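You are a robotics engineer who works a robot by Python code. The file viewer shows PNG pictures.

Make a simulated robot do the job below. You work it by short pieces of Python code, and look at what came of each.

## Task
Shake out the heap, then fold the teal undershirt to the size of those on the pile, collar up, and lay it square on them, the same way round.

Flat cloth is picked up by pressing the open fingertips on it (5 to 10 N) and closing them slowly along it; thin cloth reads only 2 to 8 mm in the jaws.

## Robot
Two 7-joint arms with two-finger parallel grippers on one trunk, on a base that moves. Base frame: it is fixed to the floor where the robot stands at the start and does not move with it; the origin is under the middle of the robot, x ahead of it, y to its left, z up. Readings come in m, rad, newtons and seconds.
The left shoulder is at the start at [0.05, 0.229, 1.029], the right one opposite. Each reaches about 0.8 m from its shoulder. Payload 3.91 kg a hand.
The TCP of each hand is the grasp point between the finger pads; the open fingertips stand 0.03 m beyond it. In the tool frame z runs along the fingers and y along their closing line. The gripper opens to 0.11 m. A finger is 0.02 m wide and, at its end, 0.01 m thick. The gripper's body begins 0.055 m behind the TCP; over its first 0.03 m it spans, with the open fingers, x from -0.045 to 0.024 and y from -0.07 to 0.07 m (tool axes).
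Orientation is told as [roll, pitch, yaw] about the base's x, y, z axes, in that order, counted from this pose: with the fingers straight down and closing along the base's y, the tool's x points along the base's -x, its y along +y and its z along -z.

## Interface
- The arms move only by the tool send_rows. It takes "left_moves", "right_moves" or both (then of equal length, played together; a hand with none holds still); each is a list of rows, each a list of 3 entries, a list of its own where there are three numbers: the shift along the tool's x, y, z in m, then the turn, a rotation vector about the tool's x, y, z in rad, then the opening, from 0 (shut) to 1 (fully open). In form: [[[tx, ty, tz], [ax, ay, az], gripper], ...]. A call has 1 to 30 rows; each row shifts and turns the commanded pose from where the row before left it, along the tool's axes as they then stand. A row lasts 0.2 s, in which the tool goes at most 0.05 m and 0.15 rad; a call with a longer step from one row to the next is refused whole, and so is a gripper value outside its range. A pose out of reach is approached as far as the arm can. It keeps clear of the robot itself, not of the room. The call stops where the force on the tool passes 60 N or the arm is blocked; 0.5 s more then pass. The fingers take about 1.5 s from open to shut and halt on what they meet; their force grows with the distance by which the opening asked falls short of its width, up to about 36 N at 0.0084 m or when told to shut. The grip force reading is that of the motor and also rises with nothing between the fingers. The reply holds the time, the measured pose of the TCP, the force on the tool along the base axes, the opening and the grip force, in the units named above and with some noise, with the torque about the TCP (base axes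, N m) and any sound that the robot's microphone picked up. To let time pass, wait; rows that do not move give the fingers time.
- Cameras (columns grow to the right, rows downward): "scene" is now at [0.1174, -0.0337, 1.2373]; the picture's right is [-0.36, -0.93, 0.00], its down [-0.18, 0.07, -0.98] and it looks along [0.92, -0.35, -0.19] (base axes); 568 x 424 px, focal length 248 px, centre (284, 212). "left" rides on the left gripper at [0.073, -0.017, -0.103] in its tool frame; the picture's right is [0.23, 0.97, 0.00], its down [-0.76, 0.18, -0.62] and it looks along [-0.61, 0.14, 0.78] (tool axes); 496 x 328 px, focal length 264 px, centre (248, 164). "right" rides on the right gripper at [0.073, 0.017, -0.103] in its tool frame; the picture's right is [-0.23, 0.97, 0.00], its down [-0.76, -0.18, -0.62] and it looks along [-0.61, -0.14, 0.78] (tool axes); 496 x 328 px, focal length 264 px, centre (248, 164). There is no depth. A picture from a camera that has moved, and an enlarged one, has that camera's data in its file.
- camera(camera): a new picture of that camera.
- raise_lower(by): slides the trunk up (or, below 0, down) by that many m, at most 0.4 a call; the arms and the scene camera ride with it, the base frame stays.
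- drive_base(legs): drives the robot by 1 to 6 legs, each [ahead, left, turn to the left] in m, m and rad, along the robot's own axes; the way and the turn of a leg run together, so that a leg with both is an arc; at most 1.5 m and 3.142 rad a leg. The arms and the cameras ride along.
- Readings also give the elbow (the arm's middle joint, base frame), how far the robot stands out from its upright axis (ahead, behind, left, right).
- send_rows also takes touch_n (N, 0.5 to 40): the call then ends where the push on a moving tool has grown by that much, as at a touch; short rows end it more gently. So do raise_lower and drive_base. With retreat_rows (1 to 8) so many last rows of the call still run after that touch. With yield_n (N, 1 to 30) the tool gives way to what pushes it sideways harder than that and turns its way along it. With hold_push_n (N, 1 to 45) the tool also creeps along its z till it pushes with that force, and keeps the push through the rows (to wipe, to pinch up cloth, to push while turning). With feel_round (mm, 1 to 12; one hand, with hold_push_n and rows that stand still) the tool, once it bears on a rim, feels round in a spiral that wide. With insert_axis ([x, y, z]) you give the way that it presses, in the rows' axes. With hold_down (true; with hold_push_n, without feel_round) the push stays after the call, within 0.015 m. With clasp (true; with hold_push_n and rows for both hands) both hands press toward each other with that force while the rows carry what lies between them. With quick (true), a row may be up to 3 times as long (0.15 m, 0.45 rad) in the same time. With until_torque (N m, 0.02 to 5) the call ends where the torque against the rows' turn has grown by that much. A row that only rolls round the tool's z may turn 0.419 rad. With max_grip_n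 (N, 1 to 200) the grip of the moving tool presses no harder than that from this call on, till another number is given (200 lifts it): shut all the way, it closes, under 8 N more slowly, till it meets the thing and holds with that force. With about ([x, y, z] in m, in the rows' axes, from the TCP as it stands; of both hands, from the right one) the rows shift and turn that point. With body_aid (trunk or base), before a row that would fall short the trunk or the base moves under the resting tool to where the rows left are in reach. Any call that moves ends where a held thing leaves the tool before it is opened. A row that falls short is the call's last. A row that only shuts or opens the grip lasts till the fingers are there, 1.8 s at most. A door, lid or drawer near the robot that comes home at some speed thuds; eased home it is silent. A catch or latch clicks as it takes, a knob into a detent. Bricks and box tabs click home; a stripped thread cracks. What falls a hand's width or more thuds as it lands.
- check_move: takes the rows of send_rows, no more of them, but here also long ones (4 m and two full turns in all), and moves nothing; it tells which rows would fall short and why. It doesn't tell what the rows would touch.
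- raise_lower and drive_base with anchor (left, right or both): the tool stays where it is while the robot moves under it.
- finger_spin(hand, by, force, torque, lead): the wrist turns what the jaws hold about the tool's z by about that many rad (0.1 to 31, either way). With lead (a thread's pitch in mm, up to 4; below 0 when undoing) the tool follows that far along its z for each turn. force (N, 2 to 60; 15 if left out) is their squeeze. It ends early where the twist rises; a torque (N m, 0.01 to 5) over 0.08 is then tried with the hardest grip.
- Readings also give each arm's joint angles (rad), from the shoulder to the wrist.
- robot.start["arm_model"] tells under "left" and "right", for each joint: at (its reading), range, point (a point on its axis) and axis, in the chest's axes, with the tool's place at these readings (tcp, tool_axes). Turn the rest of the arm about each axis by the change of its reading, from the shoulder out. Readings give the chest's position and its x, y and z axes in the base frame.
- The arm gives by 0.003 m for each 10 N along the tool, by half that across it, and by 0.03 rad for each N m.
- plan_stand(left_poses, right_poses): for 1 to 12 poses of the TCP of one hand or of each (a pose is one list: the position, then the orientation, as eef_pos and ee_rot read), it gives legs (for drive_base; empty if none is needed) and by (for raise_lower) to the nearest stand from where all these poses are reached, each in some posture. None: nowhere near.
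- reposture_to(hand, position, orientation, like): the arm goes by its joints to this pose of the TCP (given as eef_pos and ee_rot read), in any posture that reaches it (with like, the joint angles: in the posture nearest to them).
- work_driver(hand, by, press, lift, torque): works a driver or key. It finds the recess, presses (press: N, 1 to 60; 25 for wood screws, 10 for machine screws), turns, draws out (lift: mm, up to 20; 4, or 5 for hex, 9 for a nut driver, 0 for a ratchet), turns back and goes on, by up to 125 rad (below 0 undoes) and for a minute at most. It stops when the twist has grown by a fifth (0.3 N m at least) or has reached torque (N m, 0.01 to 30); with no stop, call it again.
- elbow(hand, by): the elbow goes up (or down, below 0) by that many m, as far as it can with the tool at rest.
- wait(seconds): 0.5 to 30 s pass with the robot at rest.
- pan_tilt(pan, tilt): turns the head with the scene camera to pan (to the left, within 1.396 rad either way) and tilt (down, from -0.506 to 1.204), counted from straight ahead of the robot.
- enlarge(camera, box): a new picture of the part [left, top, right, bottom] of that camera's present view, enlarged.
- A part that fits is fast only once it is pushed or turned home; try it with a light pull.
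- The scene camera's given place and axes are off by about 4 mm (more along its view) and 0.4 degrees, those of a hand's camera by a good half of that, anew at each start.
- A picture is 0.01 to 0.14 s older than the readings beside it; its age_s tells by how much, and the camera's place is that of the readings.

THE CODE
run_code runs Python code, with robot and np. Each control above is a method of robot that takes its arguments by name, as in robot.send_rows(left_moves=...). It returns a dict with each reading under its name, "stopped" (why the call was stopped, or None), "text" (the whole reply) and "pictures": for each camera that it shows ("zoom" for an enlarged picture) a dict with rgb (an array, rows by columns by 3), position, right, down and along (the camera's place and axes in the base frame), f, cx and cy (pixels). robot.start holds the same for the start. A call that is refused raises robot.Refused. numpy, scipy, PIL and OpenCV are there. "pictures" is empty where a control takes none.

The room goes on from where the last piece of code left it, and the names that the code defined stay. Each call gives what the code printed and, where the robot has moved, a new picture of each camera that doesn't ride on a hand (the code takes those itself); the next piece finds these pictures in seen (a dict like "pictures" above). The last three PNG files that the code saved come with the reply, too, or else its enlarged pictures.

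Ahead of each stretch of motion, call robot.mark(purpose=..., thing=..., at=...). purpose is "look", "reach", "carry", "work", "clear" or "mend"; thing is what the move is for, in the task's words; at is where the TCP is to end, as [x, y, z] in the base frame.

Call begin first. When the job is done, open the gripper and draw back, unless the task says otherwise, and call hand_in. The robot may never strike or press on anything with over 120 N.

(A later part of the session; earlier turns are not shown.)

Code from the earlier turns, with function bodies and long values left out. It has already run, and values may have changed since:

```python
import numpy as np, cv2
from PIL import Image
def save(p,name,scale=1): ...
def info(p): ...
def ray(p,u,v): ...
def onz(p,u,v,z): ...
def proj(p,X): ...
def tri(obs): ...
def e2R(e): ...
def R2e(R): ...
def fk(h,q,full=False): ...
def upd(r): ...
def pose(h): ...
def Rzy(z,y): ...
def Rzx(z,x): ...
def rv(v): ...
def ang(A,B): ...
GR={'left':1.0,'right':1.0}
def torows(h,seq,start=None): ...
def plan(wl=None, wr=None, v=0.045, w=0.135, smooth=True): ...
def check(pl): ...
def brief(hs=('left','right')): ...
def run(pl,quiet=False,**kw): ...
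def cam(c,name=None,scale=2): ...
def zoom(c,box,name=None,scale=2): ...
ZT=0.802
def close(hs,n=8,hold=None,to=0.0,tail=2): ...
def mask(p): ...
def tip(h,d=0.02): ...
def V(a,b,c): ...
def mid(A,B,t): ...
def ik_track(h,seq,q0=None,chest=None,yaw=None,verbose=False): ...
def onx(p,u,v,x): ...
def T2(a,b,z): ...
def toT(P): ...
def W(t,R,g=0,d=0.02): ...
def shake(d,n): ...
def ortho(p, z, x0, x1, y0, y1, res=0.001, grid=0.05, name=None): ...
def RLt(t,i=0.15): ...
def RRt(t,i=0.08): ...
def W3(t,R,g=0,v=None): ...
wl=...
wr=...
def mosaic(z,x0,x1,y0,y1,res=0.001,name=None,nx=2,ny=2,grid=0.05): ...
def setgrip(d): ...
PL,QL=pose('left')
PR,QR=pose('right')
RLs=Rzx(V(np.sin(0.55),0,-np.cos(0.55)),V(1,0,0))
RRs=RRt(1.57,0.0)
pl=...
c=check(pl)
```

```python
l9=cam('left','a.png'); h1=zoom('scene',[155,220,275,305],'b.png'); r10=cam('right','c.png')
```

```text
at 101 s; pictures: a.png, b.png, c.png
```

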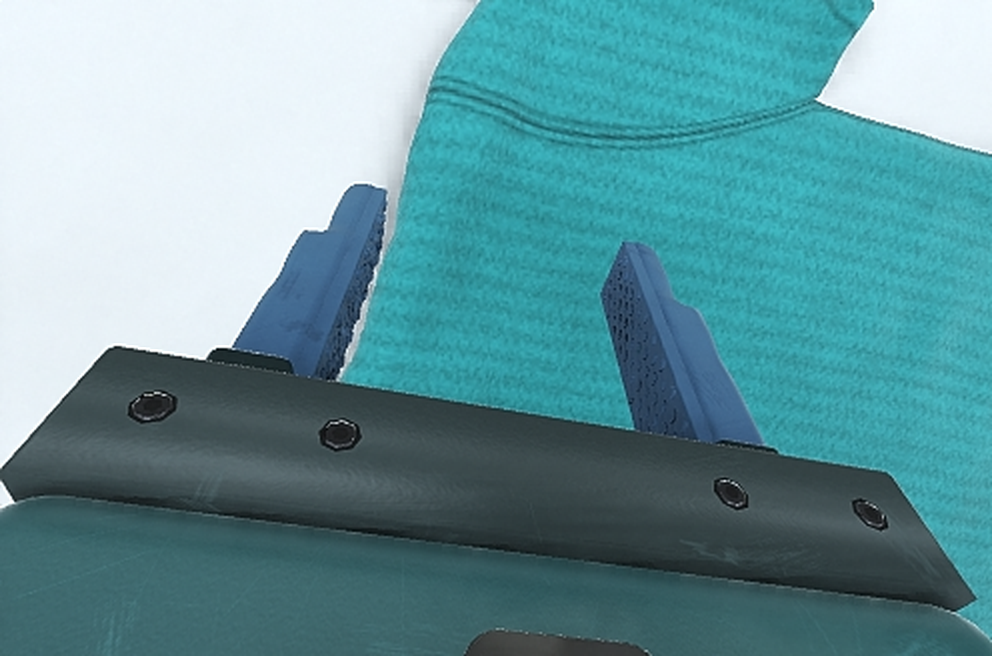

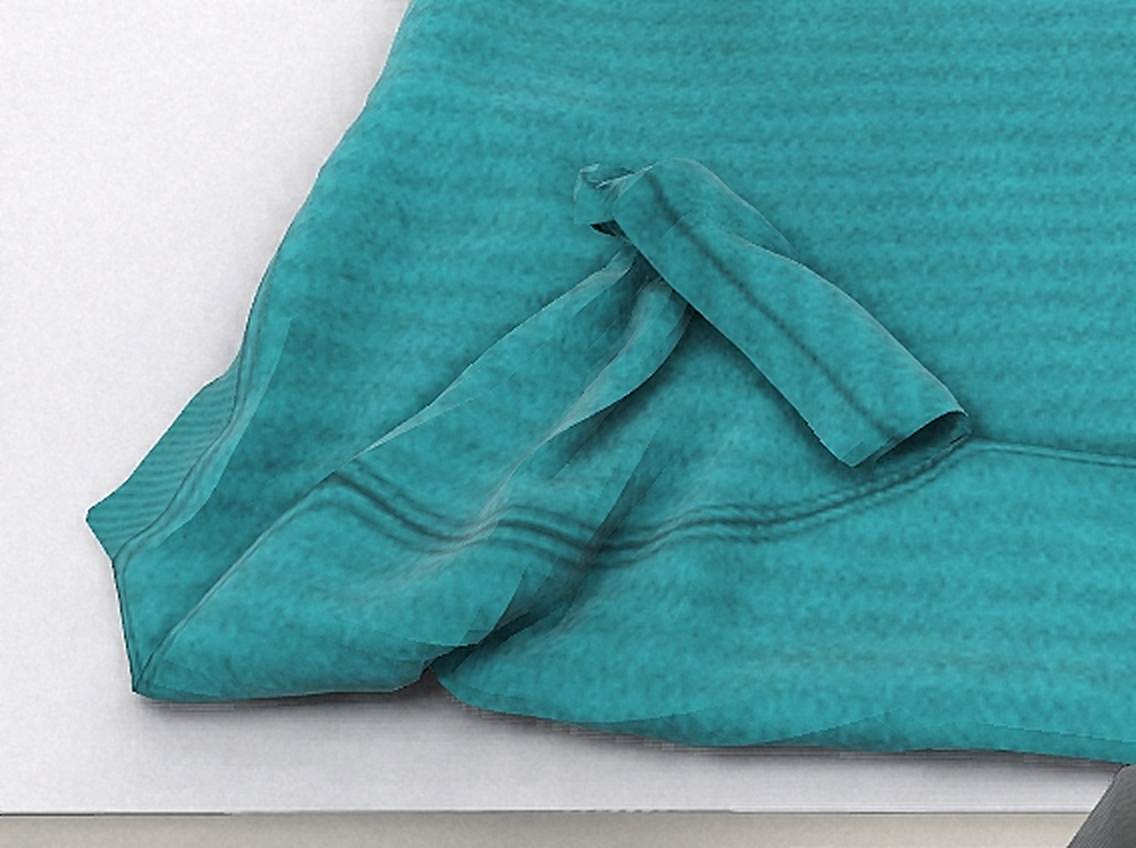

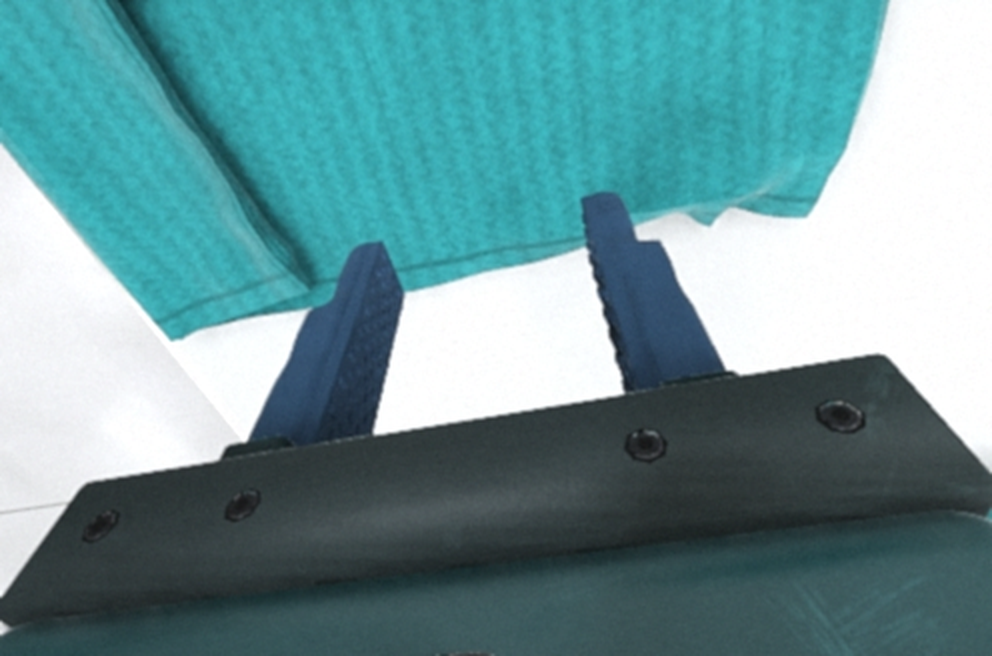

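```python
robot.mark(purpose='reach',thing='far sleeve and hem corner of the teal undershirt',at=T2(0.965,0.07,0.83).tolist())
upd(robot.drive_base(legs=[[0.125,-0.025,0]])); brief()
print(toT(tip('left',0.03)),toT(tip('right',0.03)))
l10=cam('left','a.png'); r11=cam('right','b.png')
def over(p,pts,name):
    im=np.array(Image.fromarray(p['rgb']).resize((p['rgb'].shape[1]*2,p['rgb'].shape[0]*2),Image.LANCZOS))
    for X in pts:
        u=proj(p,X)*2;cv2.circle(im,(int(u[0]),int(u[1])),4,(255,0,0),-1)
    Image.fromarray(im).save(name)
over(l10,[T2(0.975,0.11,ZT),T2(0.975,0.045,ZT)],'a.png'); over(r11,[T2(0.90,-0.43,ZT),T2(0.84,-0.43,ZT)],'b.png')
pl=plan([W3((0.97,0.078,0.85),RLs,0.6),W3((0.975,0.078,0.80),RLs,0.6)],[W3((0.87,-0.43,0.85),RRs,0.55),W3((0.87,-0.43,0.80),RRs,0.55)]);c=check(pl)
```

```text
left [0.903, 0.047, 0.956] z [0.52, -0.02, -0.85] y [-0.04, -1.0, -0.0] F [0.2, 0.0, -0.1] w 0.0663 0.0 q [1.52, 0.65, -2.0, 1.42, -2.09, 0.78, 1.1] el [0.6, 0.23, 1.25]
right [0.841, -0.454, 0.94] z [-0.01, -0.0, -1.0] y [1.0, -0.04, -0.01] F [0.2, -0.2, 0.3] w 0.0546 0.1 q [1.5, 0.58, -1.97, 1.08, -1.41, 1.17, -1.09] el [0.58, -0.55, 1.25]
t 102.4 stop None chest [0.2806, -0.1591, 1.2716] base [0.282, -0.1616, -0.037]
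[0.91689029 0.07762563 0.93014028] [ 0.8560768  -0.42552835  0.91020067]
5 rows: every row is in reach
at 102 s; pictures: scene, a.png, b.png
```

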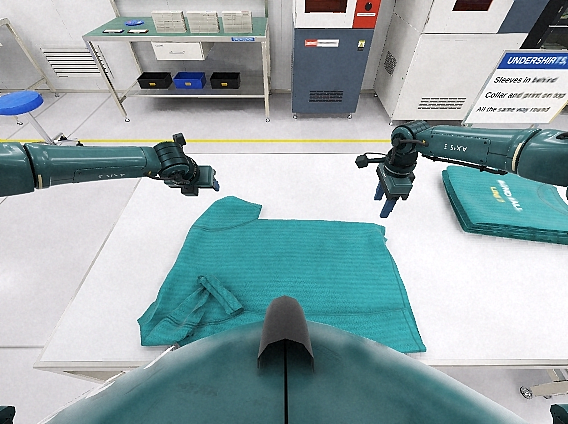

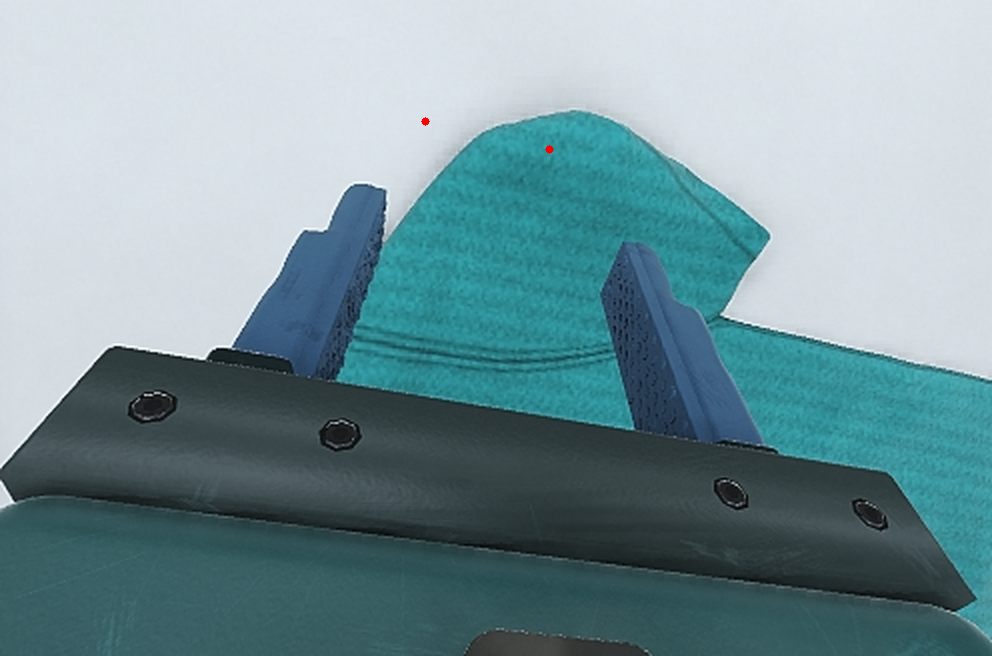

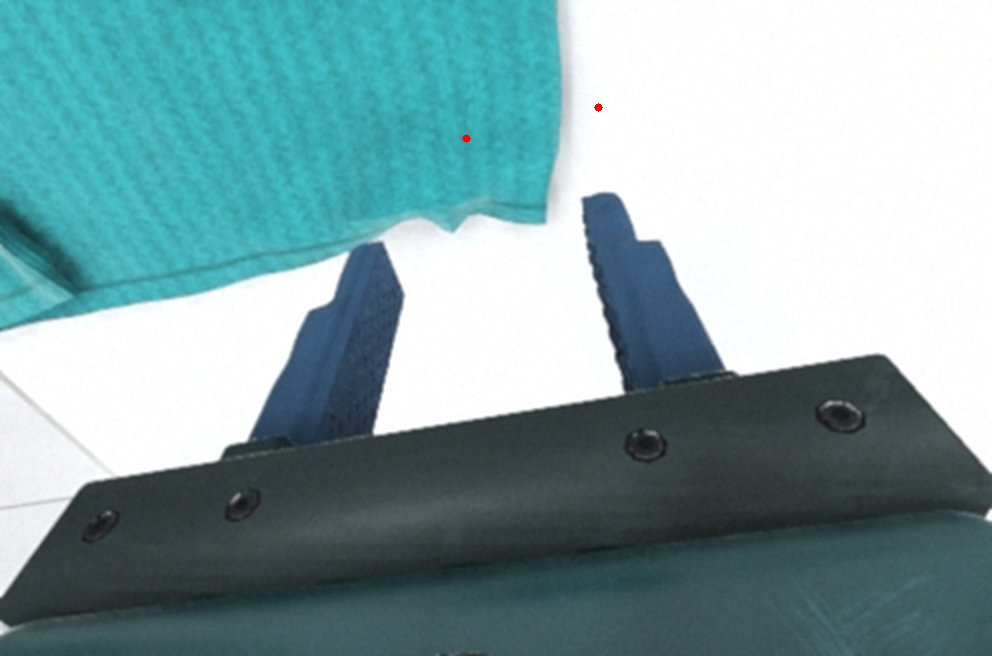

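```python
pl=plan([W3((0.968,0.078,0.845),RLs,0.58),W3((0.978,0.078,0.819),RLs,0.58,0.015)],[W3((0.868,-0.438,0.845),RRs,0.48),W3((0.868,-0.438,0.813),RRs,0.48,0.015)],v=0.035)
run(pl,quiet=True)
r=upd(robot.send_rows(left_moves=[[[0,0,0],[0,0,0],0.58]]*6,right_moves=[[[0,0,0],[0,0,0],0.48]]*6,hold_push_n=6)); print(r['text'])
print(toT(tip('left',0.03)),toT(tip('right',0.03)))
l11=cam('left','a.png'); r12=cam('right','b.png')
```

```text
["left joints allow a turn about the tool's z of: [3.665, -2.443]", "right joints allow a turn about the tool's z of: [4.363, -1.571]"]
clock: 106.4
left_eef_pos: [0.9697, 0.0452, 0.8365]
left_ee_rot: [0.004, 0.553, 3.108]
left_force: [-0.7, -0.1, 2.8]
left_mean force: [0.03, 0.04, 0.66]
left_wrist_torque: [-0.08, 0.0, 0.02]
left_gripper_width: 0.0633
left_gripper_force: 0.0
left_joint angles: [1.178, 0.267, -1.88, 0.562, -1.758, 0.525, 0.564]
left_elbow: [0.621, 0.1199, 1.149]
right_eef_pos: [0.8518, -0.4666, 0.8296]
right_ee_rot: [0.0, 0.002, -1.607]
right_force: [0.3, -0.5, 1.7]
right_mean force: [0.22, -0.31, 0.62]
right_wrist_torque: [0.04, 0.06, 0.01]
right_gripper_width: 0.0516
right_gripper_force: 0.1
right_joint angles: [1.234, 0.393, -1.915, 0.639, -1.372, 1.04, -1.325]
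right_elbow: [0.5931, -0.5019, 1.1678]
left joints allow a turn about the tool's z of: [3.491, -2.443]
right joints allow a turn about the tool's z of: [4.363, -1.571]
trunk travel left (down, up): [-0.491, 0.012]
robot x, y, heading: [0.2824, -0.1616, -0.037]
stands out: [0.7, 0.3, 0.36, 0.39]
chest position: [0.2806, -0.1592, 1.2715]
chest axes: [[0.9993, -0.0381, 0.0006], [0.0381, 0.9993, 0.0], [-0.0006, 0.0, 1.0]]
head pan, tilt: [0.002, 0.848]
[0.98336026 0.07802374 0.81097163] [ 0.86716918 -0.43731471  0.79960006]
at 106 s; pictures: scene, a.png, b.png
```

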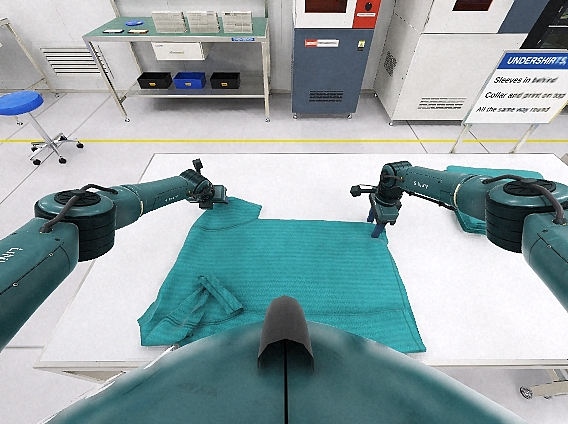

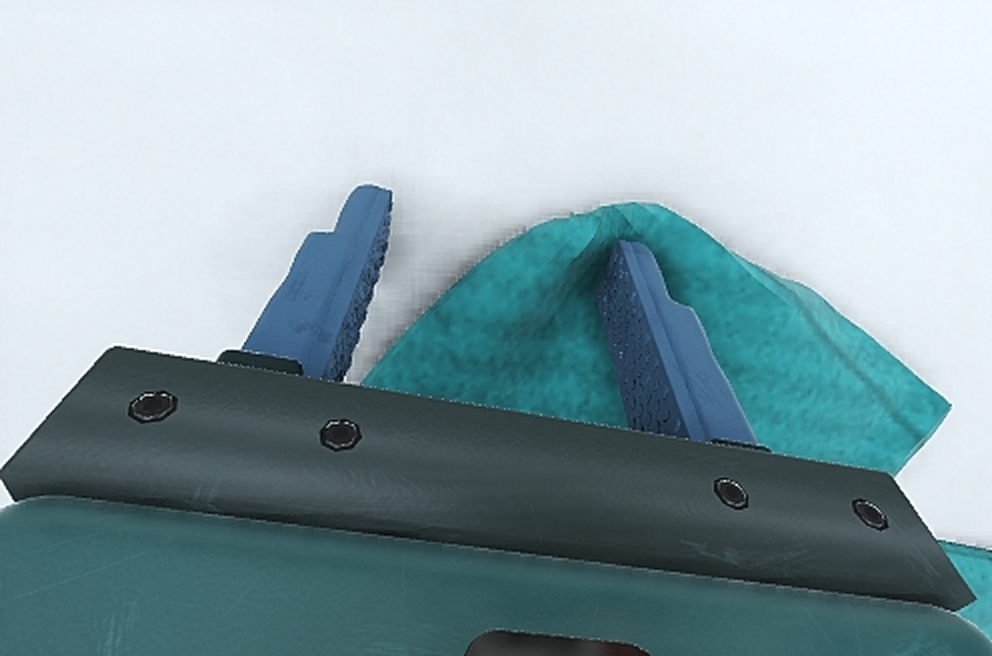

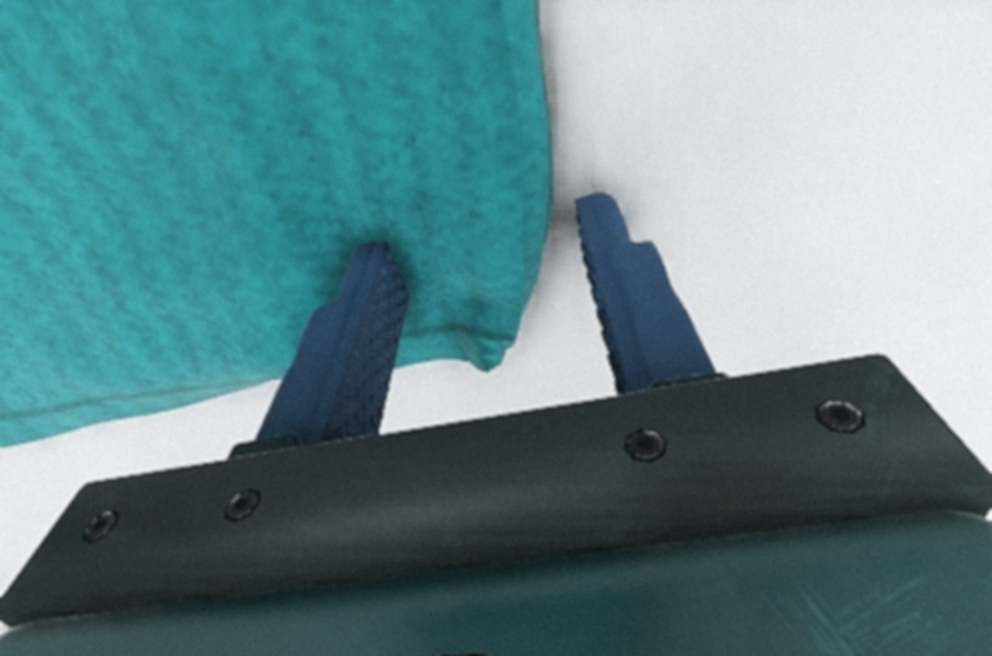

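```python
def pinch(hs,n=4,hold=6,pre=3):
    rows={h+'_moves':[[[0,0,0],[0,0,0],float(g)] for g in [GR[h]]*pre+list(np.linspace(GR[h],0,n+1)[1:])+[0]] for h in hs}
    r=upd(robot.send_rows(**rows,hold_push_n=hold))
    for h in hs: GR[h]=0
    brief(hs);return r
pinch(['left','right'])
print(toT(tip('left',0.03)),toT(tip('right',0.03)))
l11=cam('left','a.png'); r12=cam('right','b.png')
```

```text
left [0.972, 0.044, 0.836] z [0.53, -0.02, -0.85] y [-0.03, -1.0, 0.0] F [-0.2, -0.9, 6.9] w 0.0051 3.8 q [1.17, 0.25, -1.87, 0.52, -1.74, 0.52, 0.53] el [0.62, 0.12, 1.15]
right [0.852, -0.466, 0.829] z [0.0, 0.0, -1.0] y [1.0, -0.04, 0.0] F [-0.4, 0.2, 5.7] w 0.0045 4.4 q [1.23, 0.39, -1.91, 0.63, -1.37, 1.04, -1.33] el [0.59, -0.5, 1.17]
t 113.7 stop None chest [0.2798, -0.1596, 1.2714] base [0.2824, -0.1616, -0.037]
[0.9855952  0.07715747 0.81073477] [ 0.86751875 -0.43700476  0.79900012]
at 114 s; pictures: scene, a.png, b.png
```

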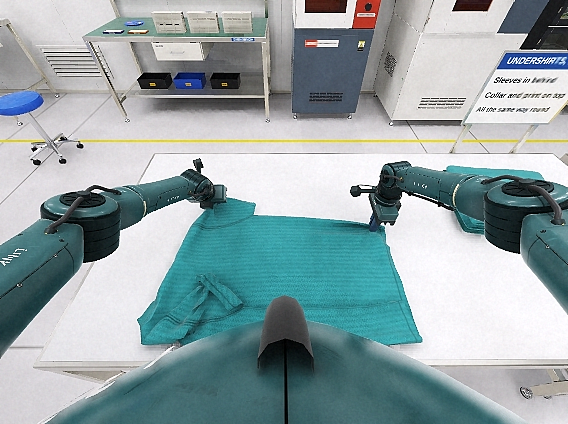

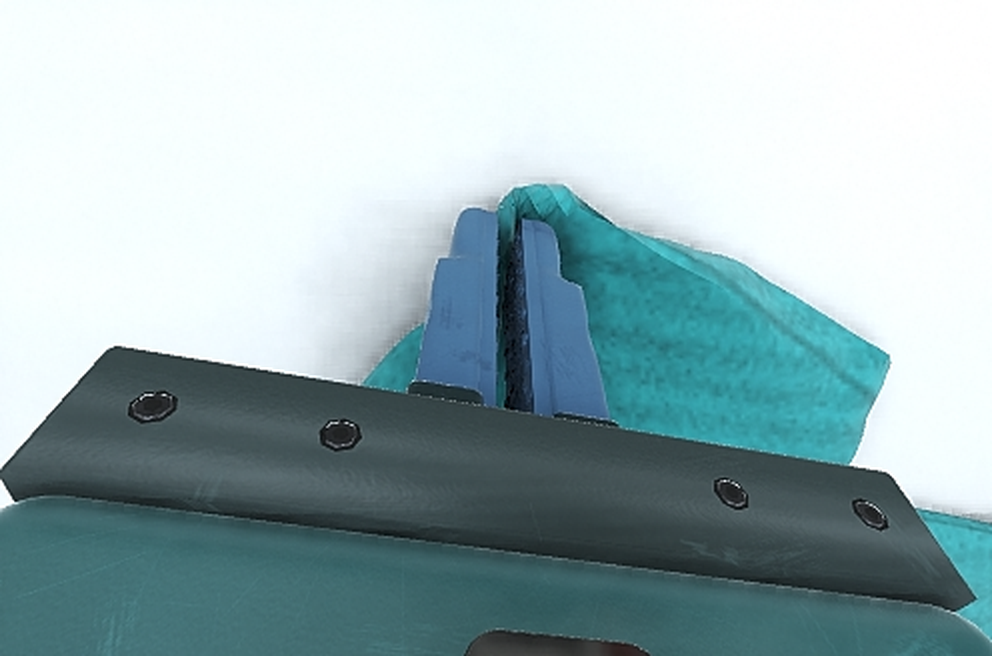

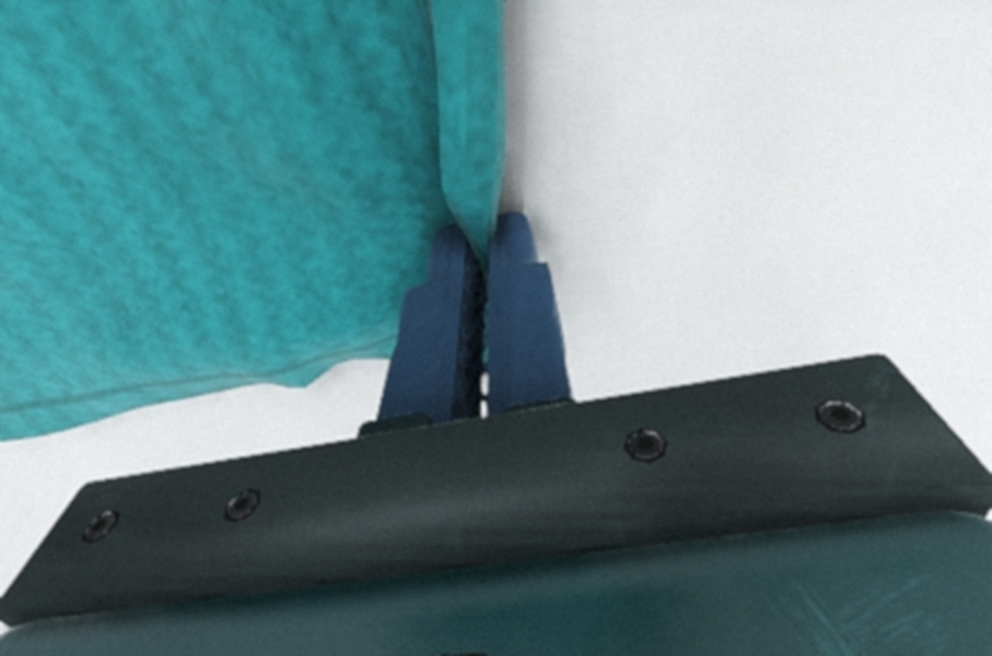

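```python
m=mosaic(ZT+0.008,0.42,1.08,-0.55,0.28,0.0008,'o0.png')
def RLy(t): return Rzx(V(np.sin(t),0,-np.cos(t)),V(1,0,1e-3+np.tan(min(t,1.4))))
wl=[W3((0.965,0.075,0.865),RLy(0.55)),W3((0.89,0.068,0.985),RLy(0.65)),W3((0.785,0.062,1.065),RLy(0.75))]
wr=[W3((0.862,-0.437,0.825),RRt(1.55,0)),W3((0.83,-0.437,0.885),RRt(1.4,0)),W3((0.79,-0.438,0.925),RRt(1.25,0))]
pl=plan(wl,wr,v=0.022,w=0.1);c=check(pl)
if 'every row' in c['text']:
    robot.mark(purpose='work',thing='teal undershirt: fold the far side and sleeve in',at=T2(0.62,0.06,0.85).tolist())
    run(pl); s13=cam('scene','s.png'); l12=cam('left','a.png')
```

```text
17 rows: every row is in reach
["left joints allow a turn about the tool's z of: [4.712, -1.745]", "right joints allow a turn about the tool's z of: [3.665, -2.443]"]
left [0.768, 0.037, 1.084] z [0.68, -0.03, -0.74] y [-0.04, -1.0, -0.0] F [0.2, -0.4, -0.8] w 0.003 36.1 q [1.75, 1.0, -1.96, 2.23, -2.4, 1.16, 1.48] el [0.53, 0.31, 1.3]
right [0.765, -0.464, 0.95] z [0.31, -0.01, -0.95] y [0.95, -0.03, 0.31] F [-0.2, 0.6, 0.2] w 0.003 35.8 q [1.61, 0.95, -2.08, 1.78, -1.96, 0.9, -0.57] el [0.51, -0.64, 1.27]
t 117.6 stop None chest [0.2812, -0.1594, 1.2717] base [0.2823, -0.1616, -0.037]
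at 118 s; pictures: scene, o0.png, s.png, a.png
```

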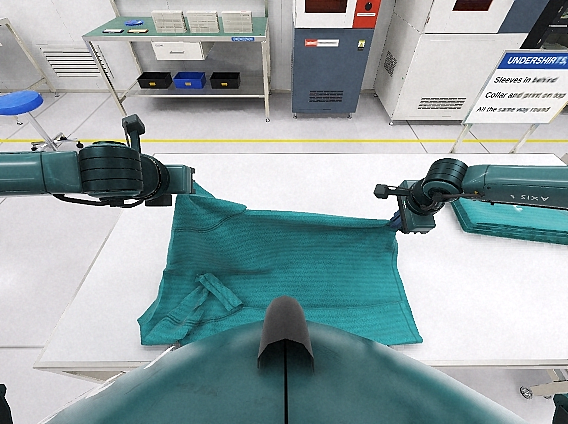

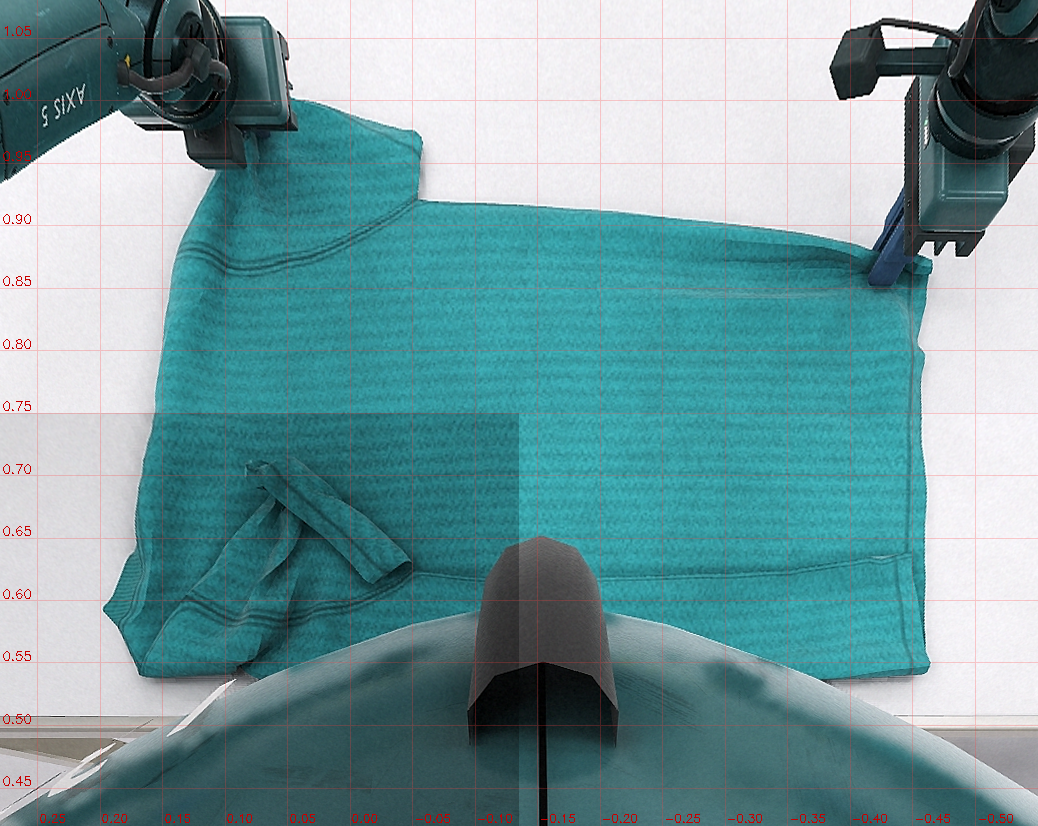

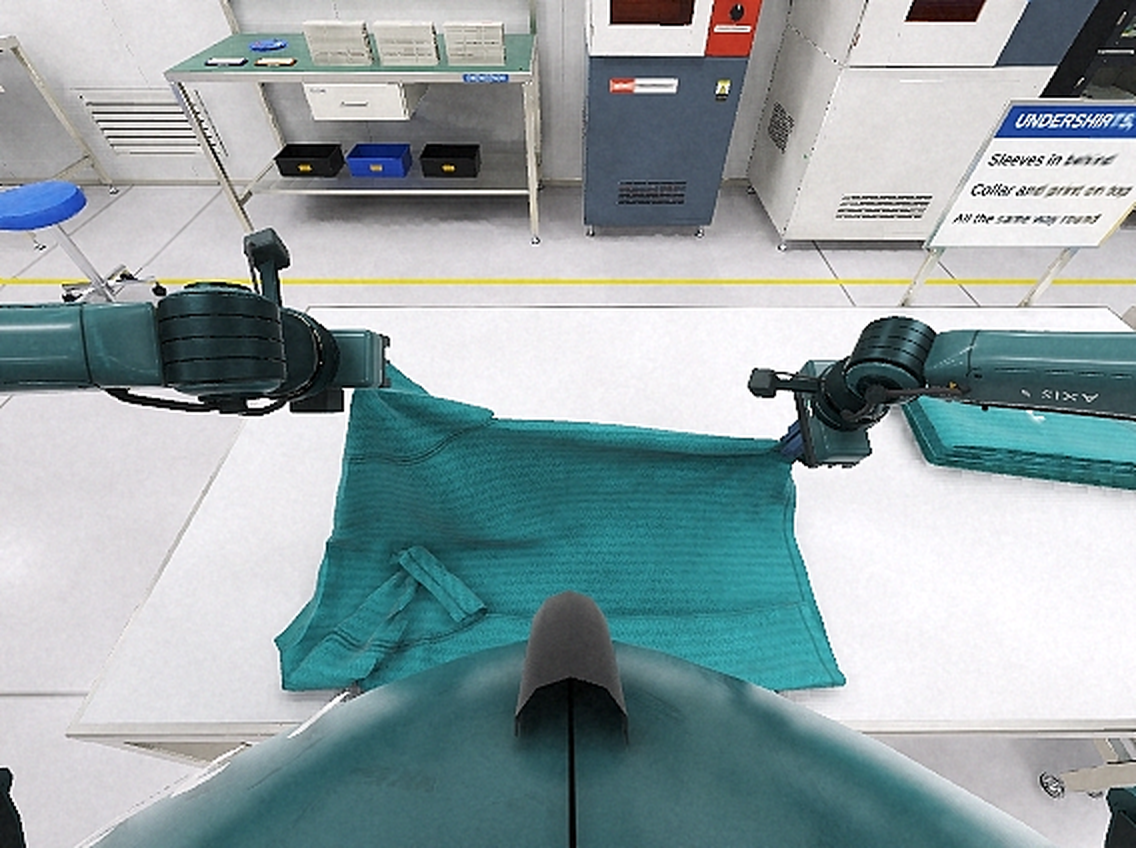

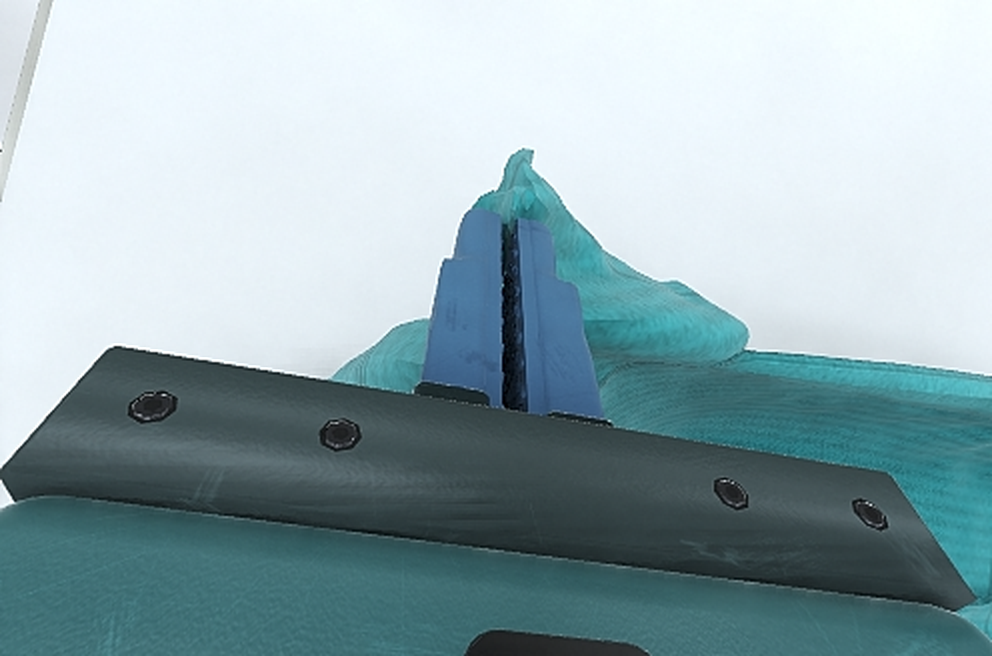

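```python
upd(robot.wait(seconds=0.5))
i1=zoom('scene',[125,190,255,330],'a.png'); r13=cam('right','b.png')
```

```text
at 119 s; pictures: scene, a.png, b.png
```

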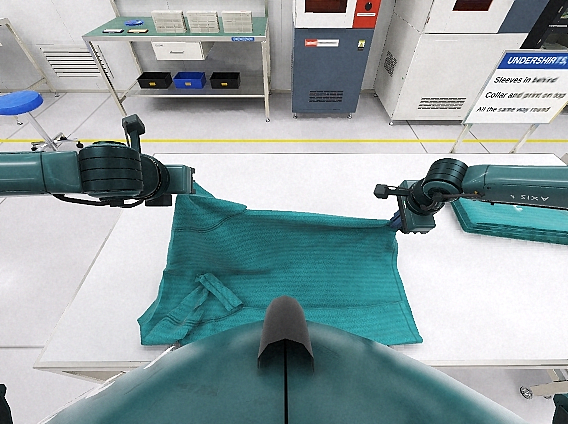

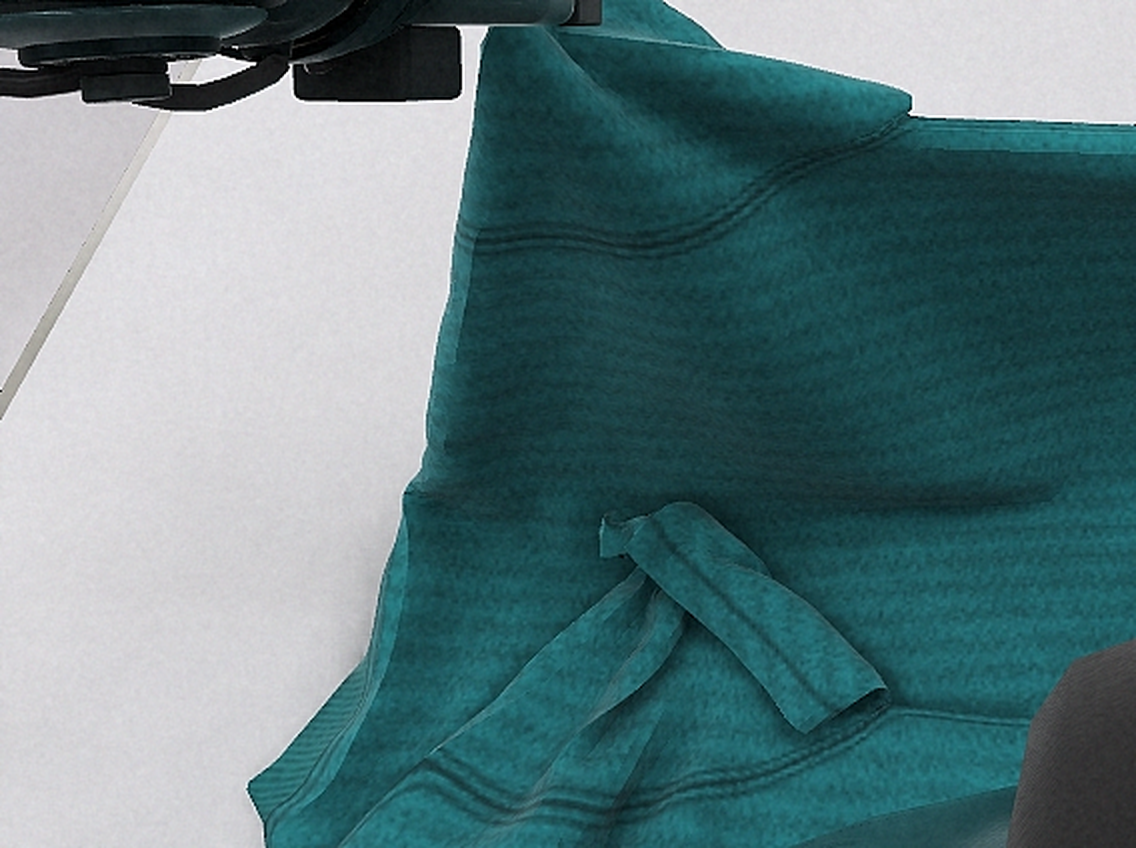

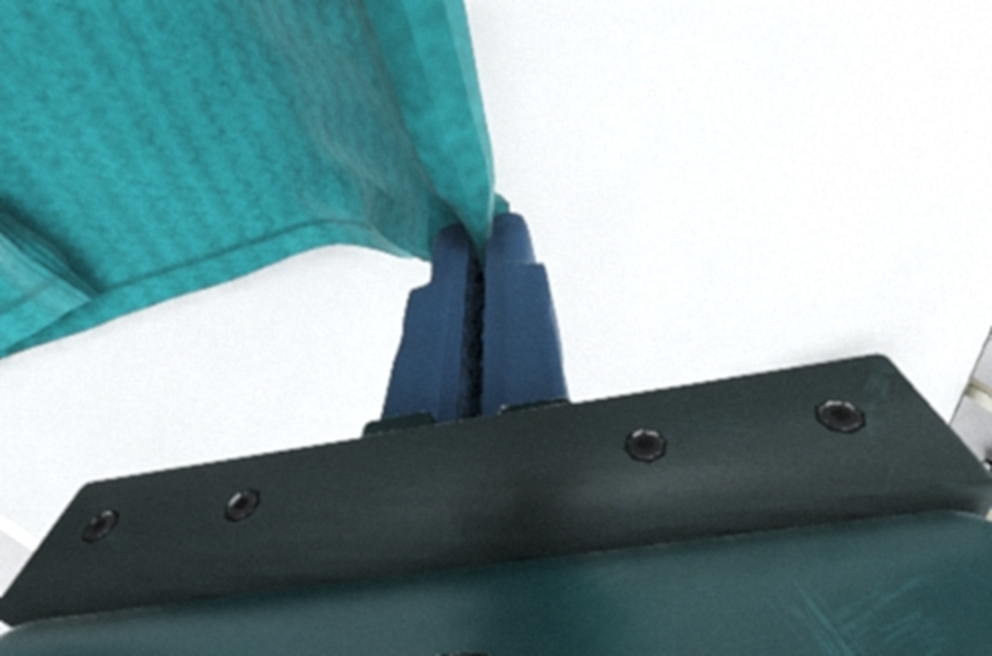

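```python
robot.mark(purpose='mend',thing='tucked collar of the teal undershirt',at=T2(0.70,0.055,1.16).tolist())
pl=plan([W3((0.715,0.055,1.135),RLy(0.7))],[W3((0.765,-0.435,0.96),RRt(1.25,0))],v=0.025);c=check(pl)
if 'every row' in c['text']:
    run(pl); upd(robot.wait(seconds=1)); s13=cam('scene','s.png'); i1=zoom('scene',[110,190,255,340],'a.png'); l12=cam('left','b.png')
```

```text
5 rows: every row is in reach
["left joints allow a turn about the tool's z of: [4.712, -1.571]", "right joints allow a turn about the tool's z of: [3.665, -2.618]"]
left [0.697, 0.031, 1.158] z [0.64, -0.02, -0.76] y [-0.03, -1.0, -0.0] F [0.1, -0.7, -1.0] w 0.003 36.2 q [1.96, 1.08, -1.84, 2.47, -2.1, 1.37, 1.47] el [0.5, 0.33, 1.33]
right [0.741, -0.461, 0.988] z [0.32, -0.01, -0.95] y [0.95, -0.04, 0.32] F [-0.1, 0.7, 0.1] w 0.003 36.4 q [1.69, 1.04, -2.06, 1.94, -1.96, 1.0, -0.53] el [0.48, -0.65, 1.28]
t 120.5 stop None chest [0.2815, -0.1593, 1.2705] base [0.2824, -0.1616, -0.037]
at 122 s; pictures: scene, s.png, a.png, b.png
```

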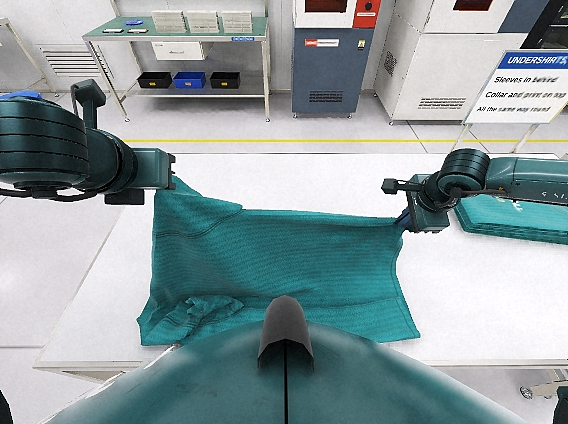

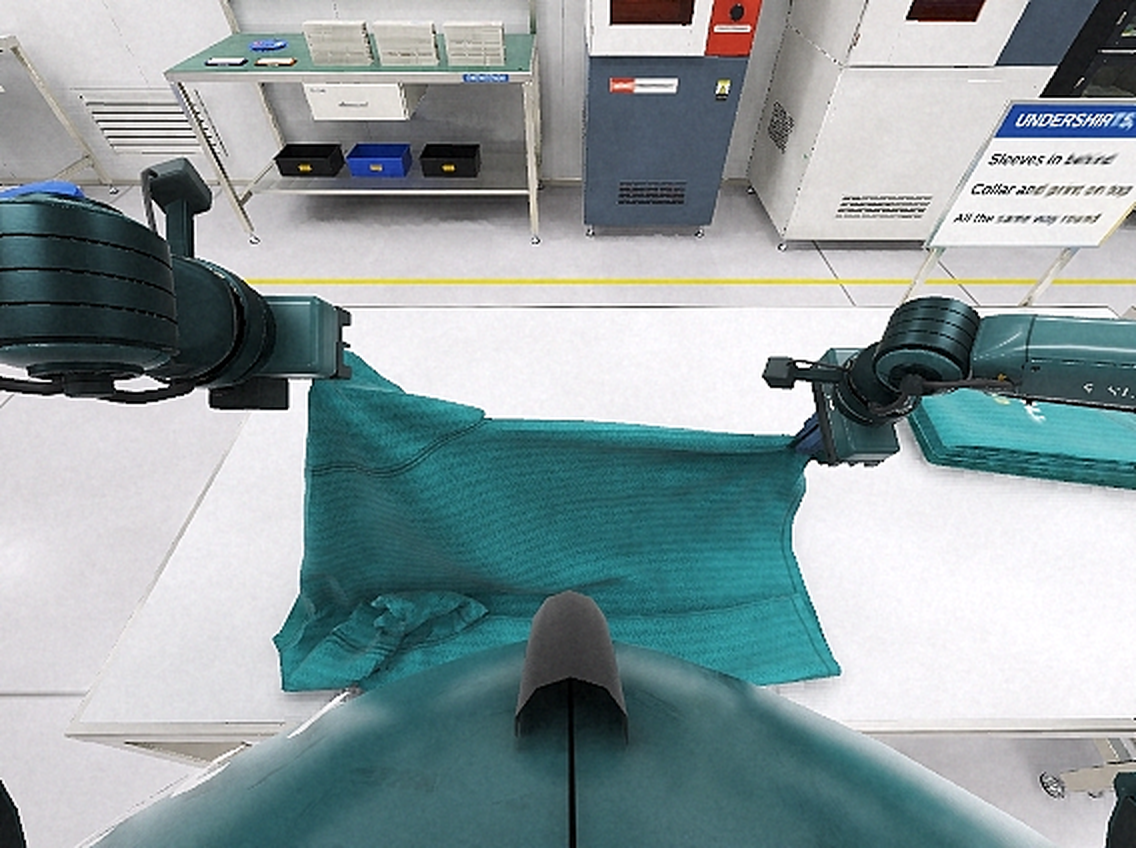

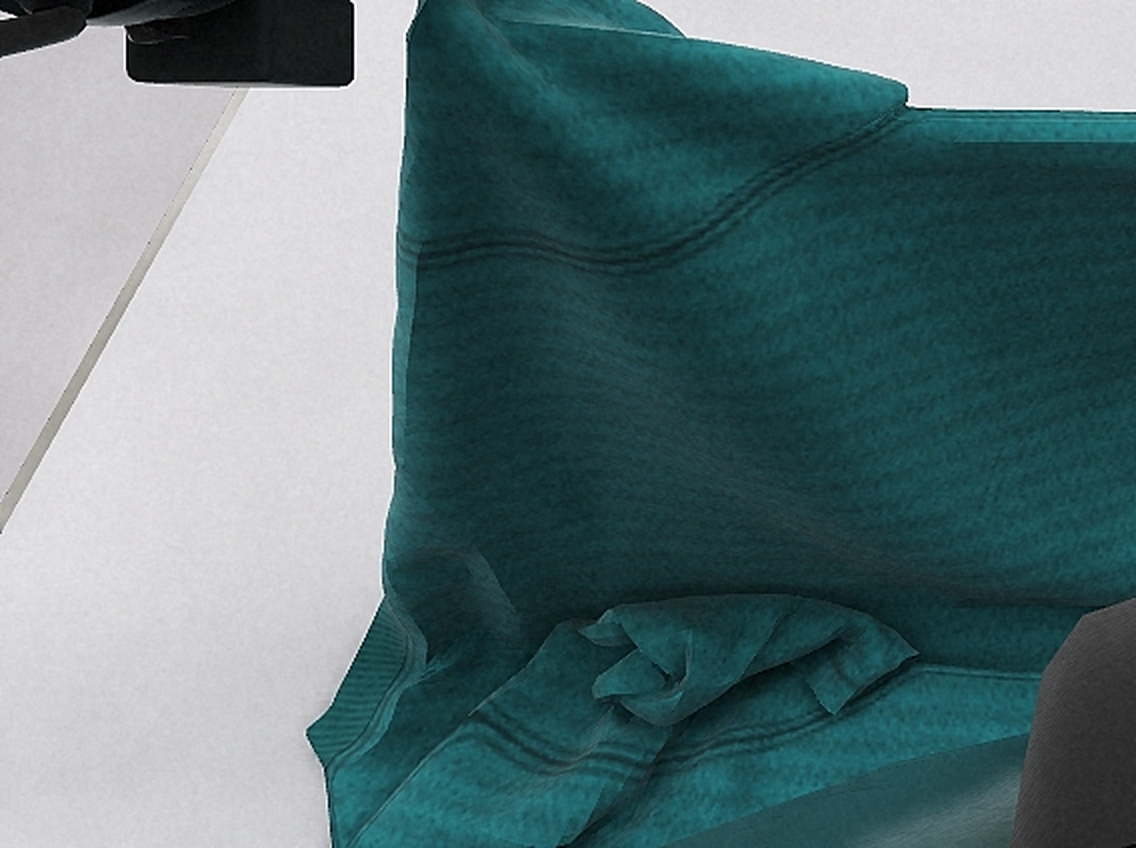

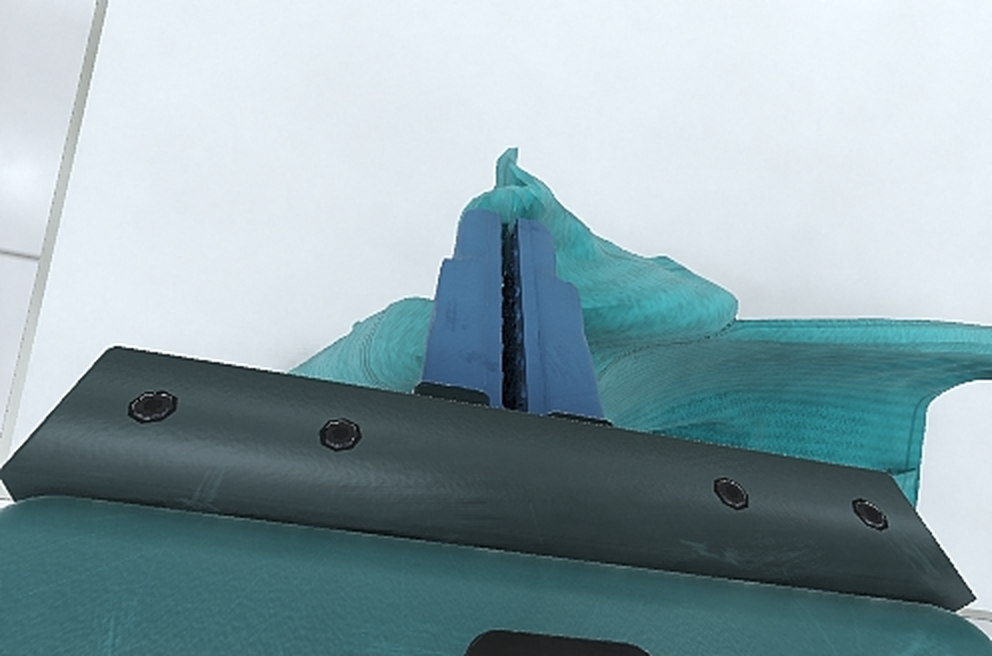

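```python
j1=zoom('left',[120,110,260,215])
print(toT(np.array(j1['position'])))
pts=[]
for x in (0.66,0.70,0.74,0.78):
    for y in (0.10,0.15,0.2):
        pts.append(T2(x,y,0.89))
over(j1,pts,'a.png')
for X in pts: print(toT(X).round(2),(proj(j1,X)*2).round())
print('shoulder',tri([(i1,400/2,250/2),(j1,570/2,275/2)]))
```

```text
[0.68478838 0.07081925 1.283     ]
[0.66 0.1  0.89] [478. 439.]
[0.66 0.15 0.89] [258. 402.]
[0.66 0.2  0.89] [ 30. 364.]
[0.7  0.1  0.89] [509. 270.]
[0.7  0.15 0.89] [290. 231.]
[0.7  0.2  0.89] [ 64. 189.]
[0.74 0.1  0.89] [540. 103.]
[0.74 0.15 0.89] [323.  60.]
[0.74 0.2  0.89] [98. 16.]
[0.78 0.1  0.89] [570. -63.]
[0.78 0.15 0.89] [ 355. -108.]
[0.78 0.2  0.89] [ 131. -156.]
shoulder (array([0.68926134, 0.06684431, 1.03528862]), [array([ 18.9, -10.3]), array([-38.9,  23.1])])
at 122 s; pictures: a.png
```

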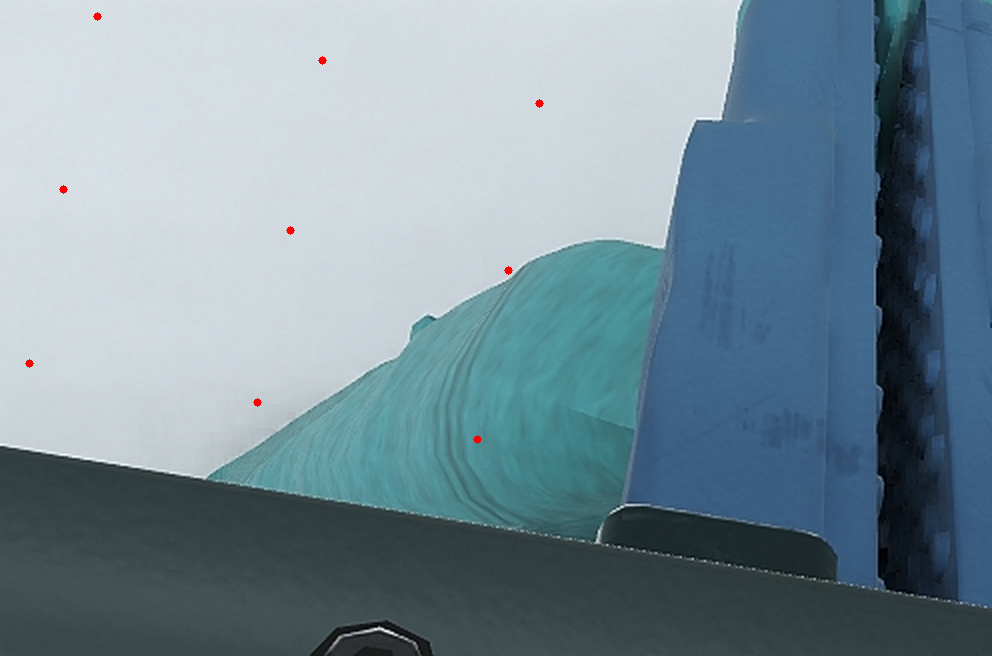

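```python
robot.mark(purpose='mend',thing='rolled sleeve of the teal undershirt',at=T2(0.97,0.077,0.85).tolist())
wl=[W3((0.80,0.064,1.055),RLy(0.7)),W3((0.90,0.072,0.96),RLy(0.62)),W3((0.962,0.077,0.865),RLy(0.55)),W3((0.982,0.077,0.822),RLy(0.55))]
wr=[W3((0.80,-0.436,0.92),RRt(1.3,0)),W3((0.845,-0.437,0.872),RRt(1.45,0)),W3((0.868,-0.437,0.832),RRt(1.55,0)),W3((0.875,-0.437,0.815),RRt(1.55,0))]
pl=plan(wl,wr,v=0.025,w=0.1);c=check(pl)
if 'every row' in c['text']:
    run(pl); m=mosaic(ZT+0.008,0.42,1.08,-0.55,0.28,0.0008,'o.png'); k1=zoom('scene',[150,255,270,345],'a.png')
```

```text
18 rows: every row is in reach
["left joints allow a turn about the tool's z of: [3.665, -2.443]", "right joints allow a turn about the tool's z of: [4.363, -1.571]"]
left [0.97, 0.044, 0.849] z [0.52, -0.01, -0.85] y [-0.03, -1.0, -0.0] F [-0.2, -0.4, 0.0] w 0.003 35.7 q [1.22, 0.3, -1.92, 0.64, -1.78, 0.54, 0.65] el [0.62, 0.13, 1.16]
right [0.859, -0.466, 0.845] z [0.02, -0.0, -1.0] y [1.0, -0.03, 0.02] F [0.0, 0.3, 0.0] w 0.003 35.9 q [1.27, 0.41, -1.92, 0.69, -1.38, 1.04, -1.3] el [0.6, -0.51, 1.18]
t 126.0 stop None chest [0.2814, -0.1593, 1.272] base [0.2824, -0.1616, -0.037]
at 126 s; pictures: scene, o.png, a.png
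```

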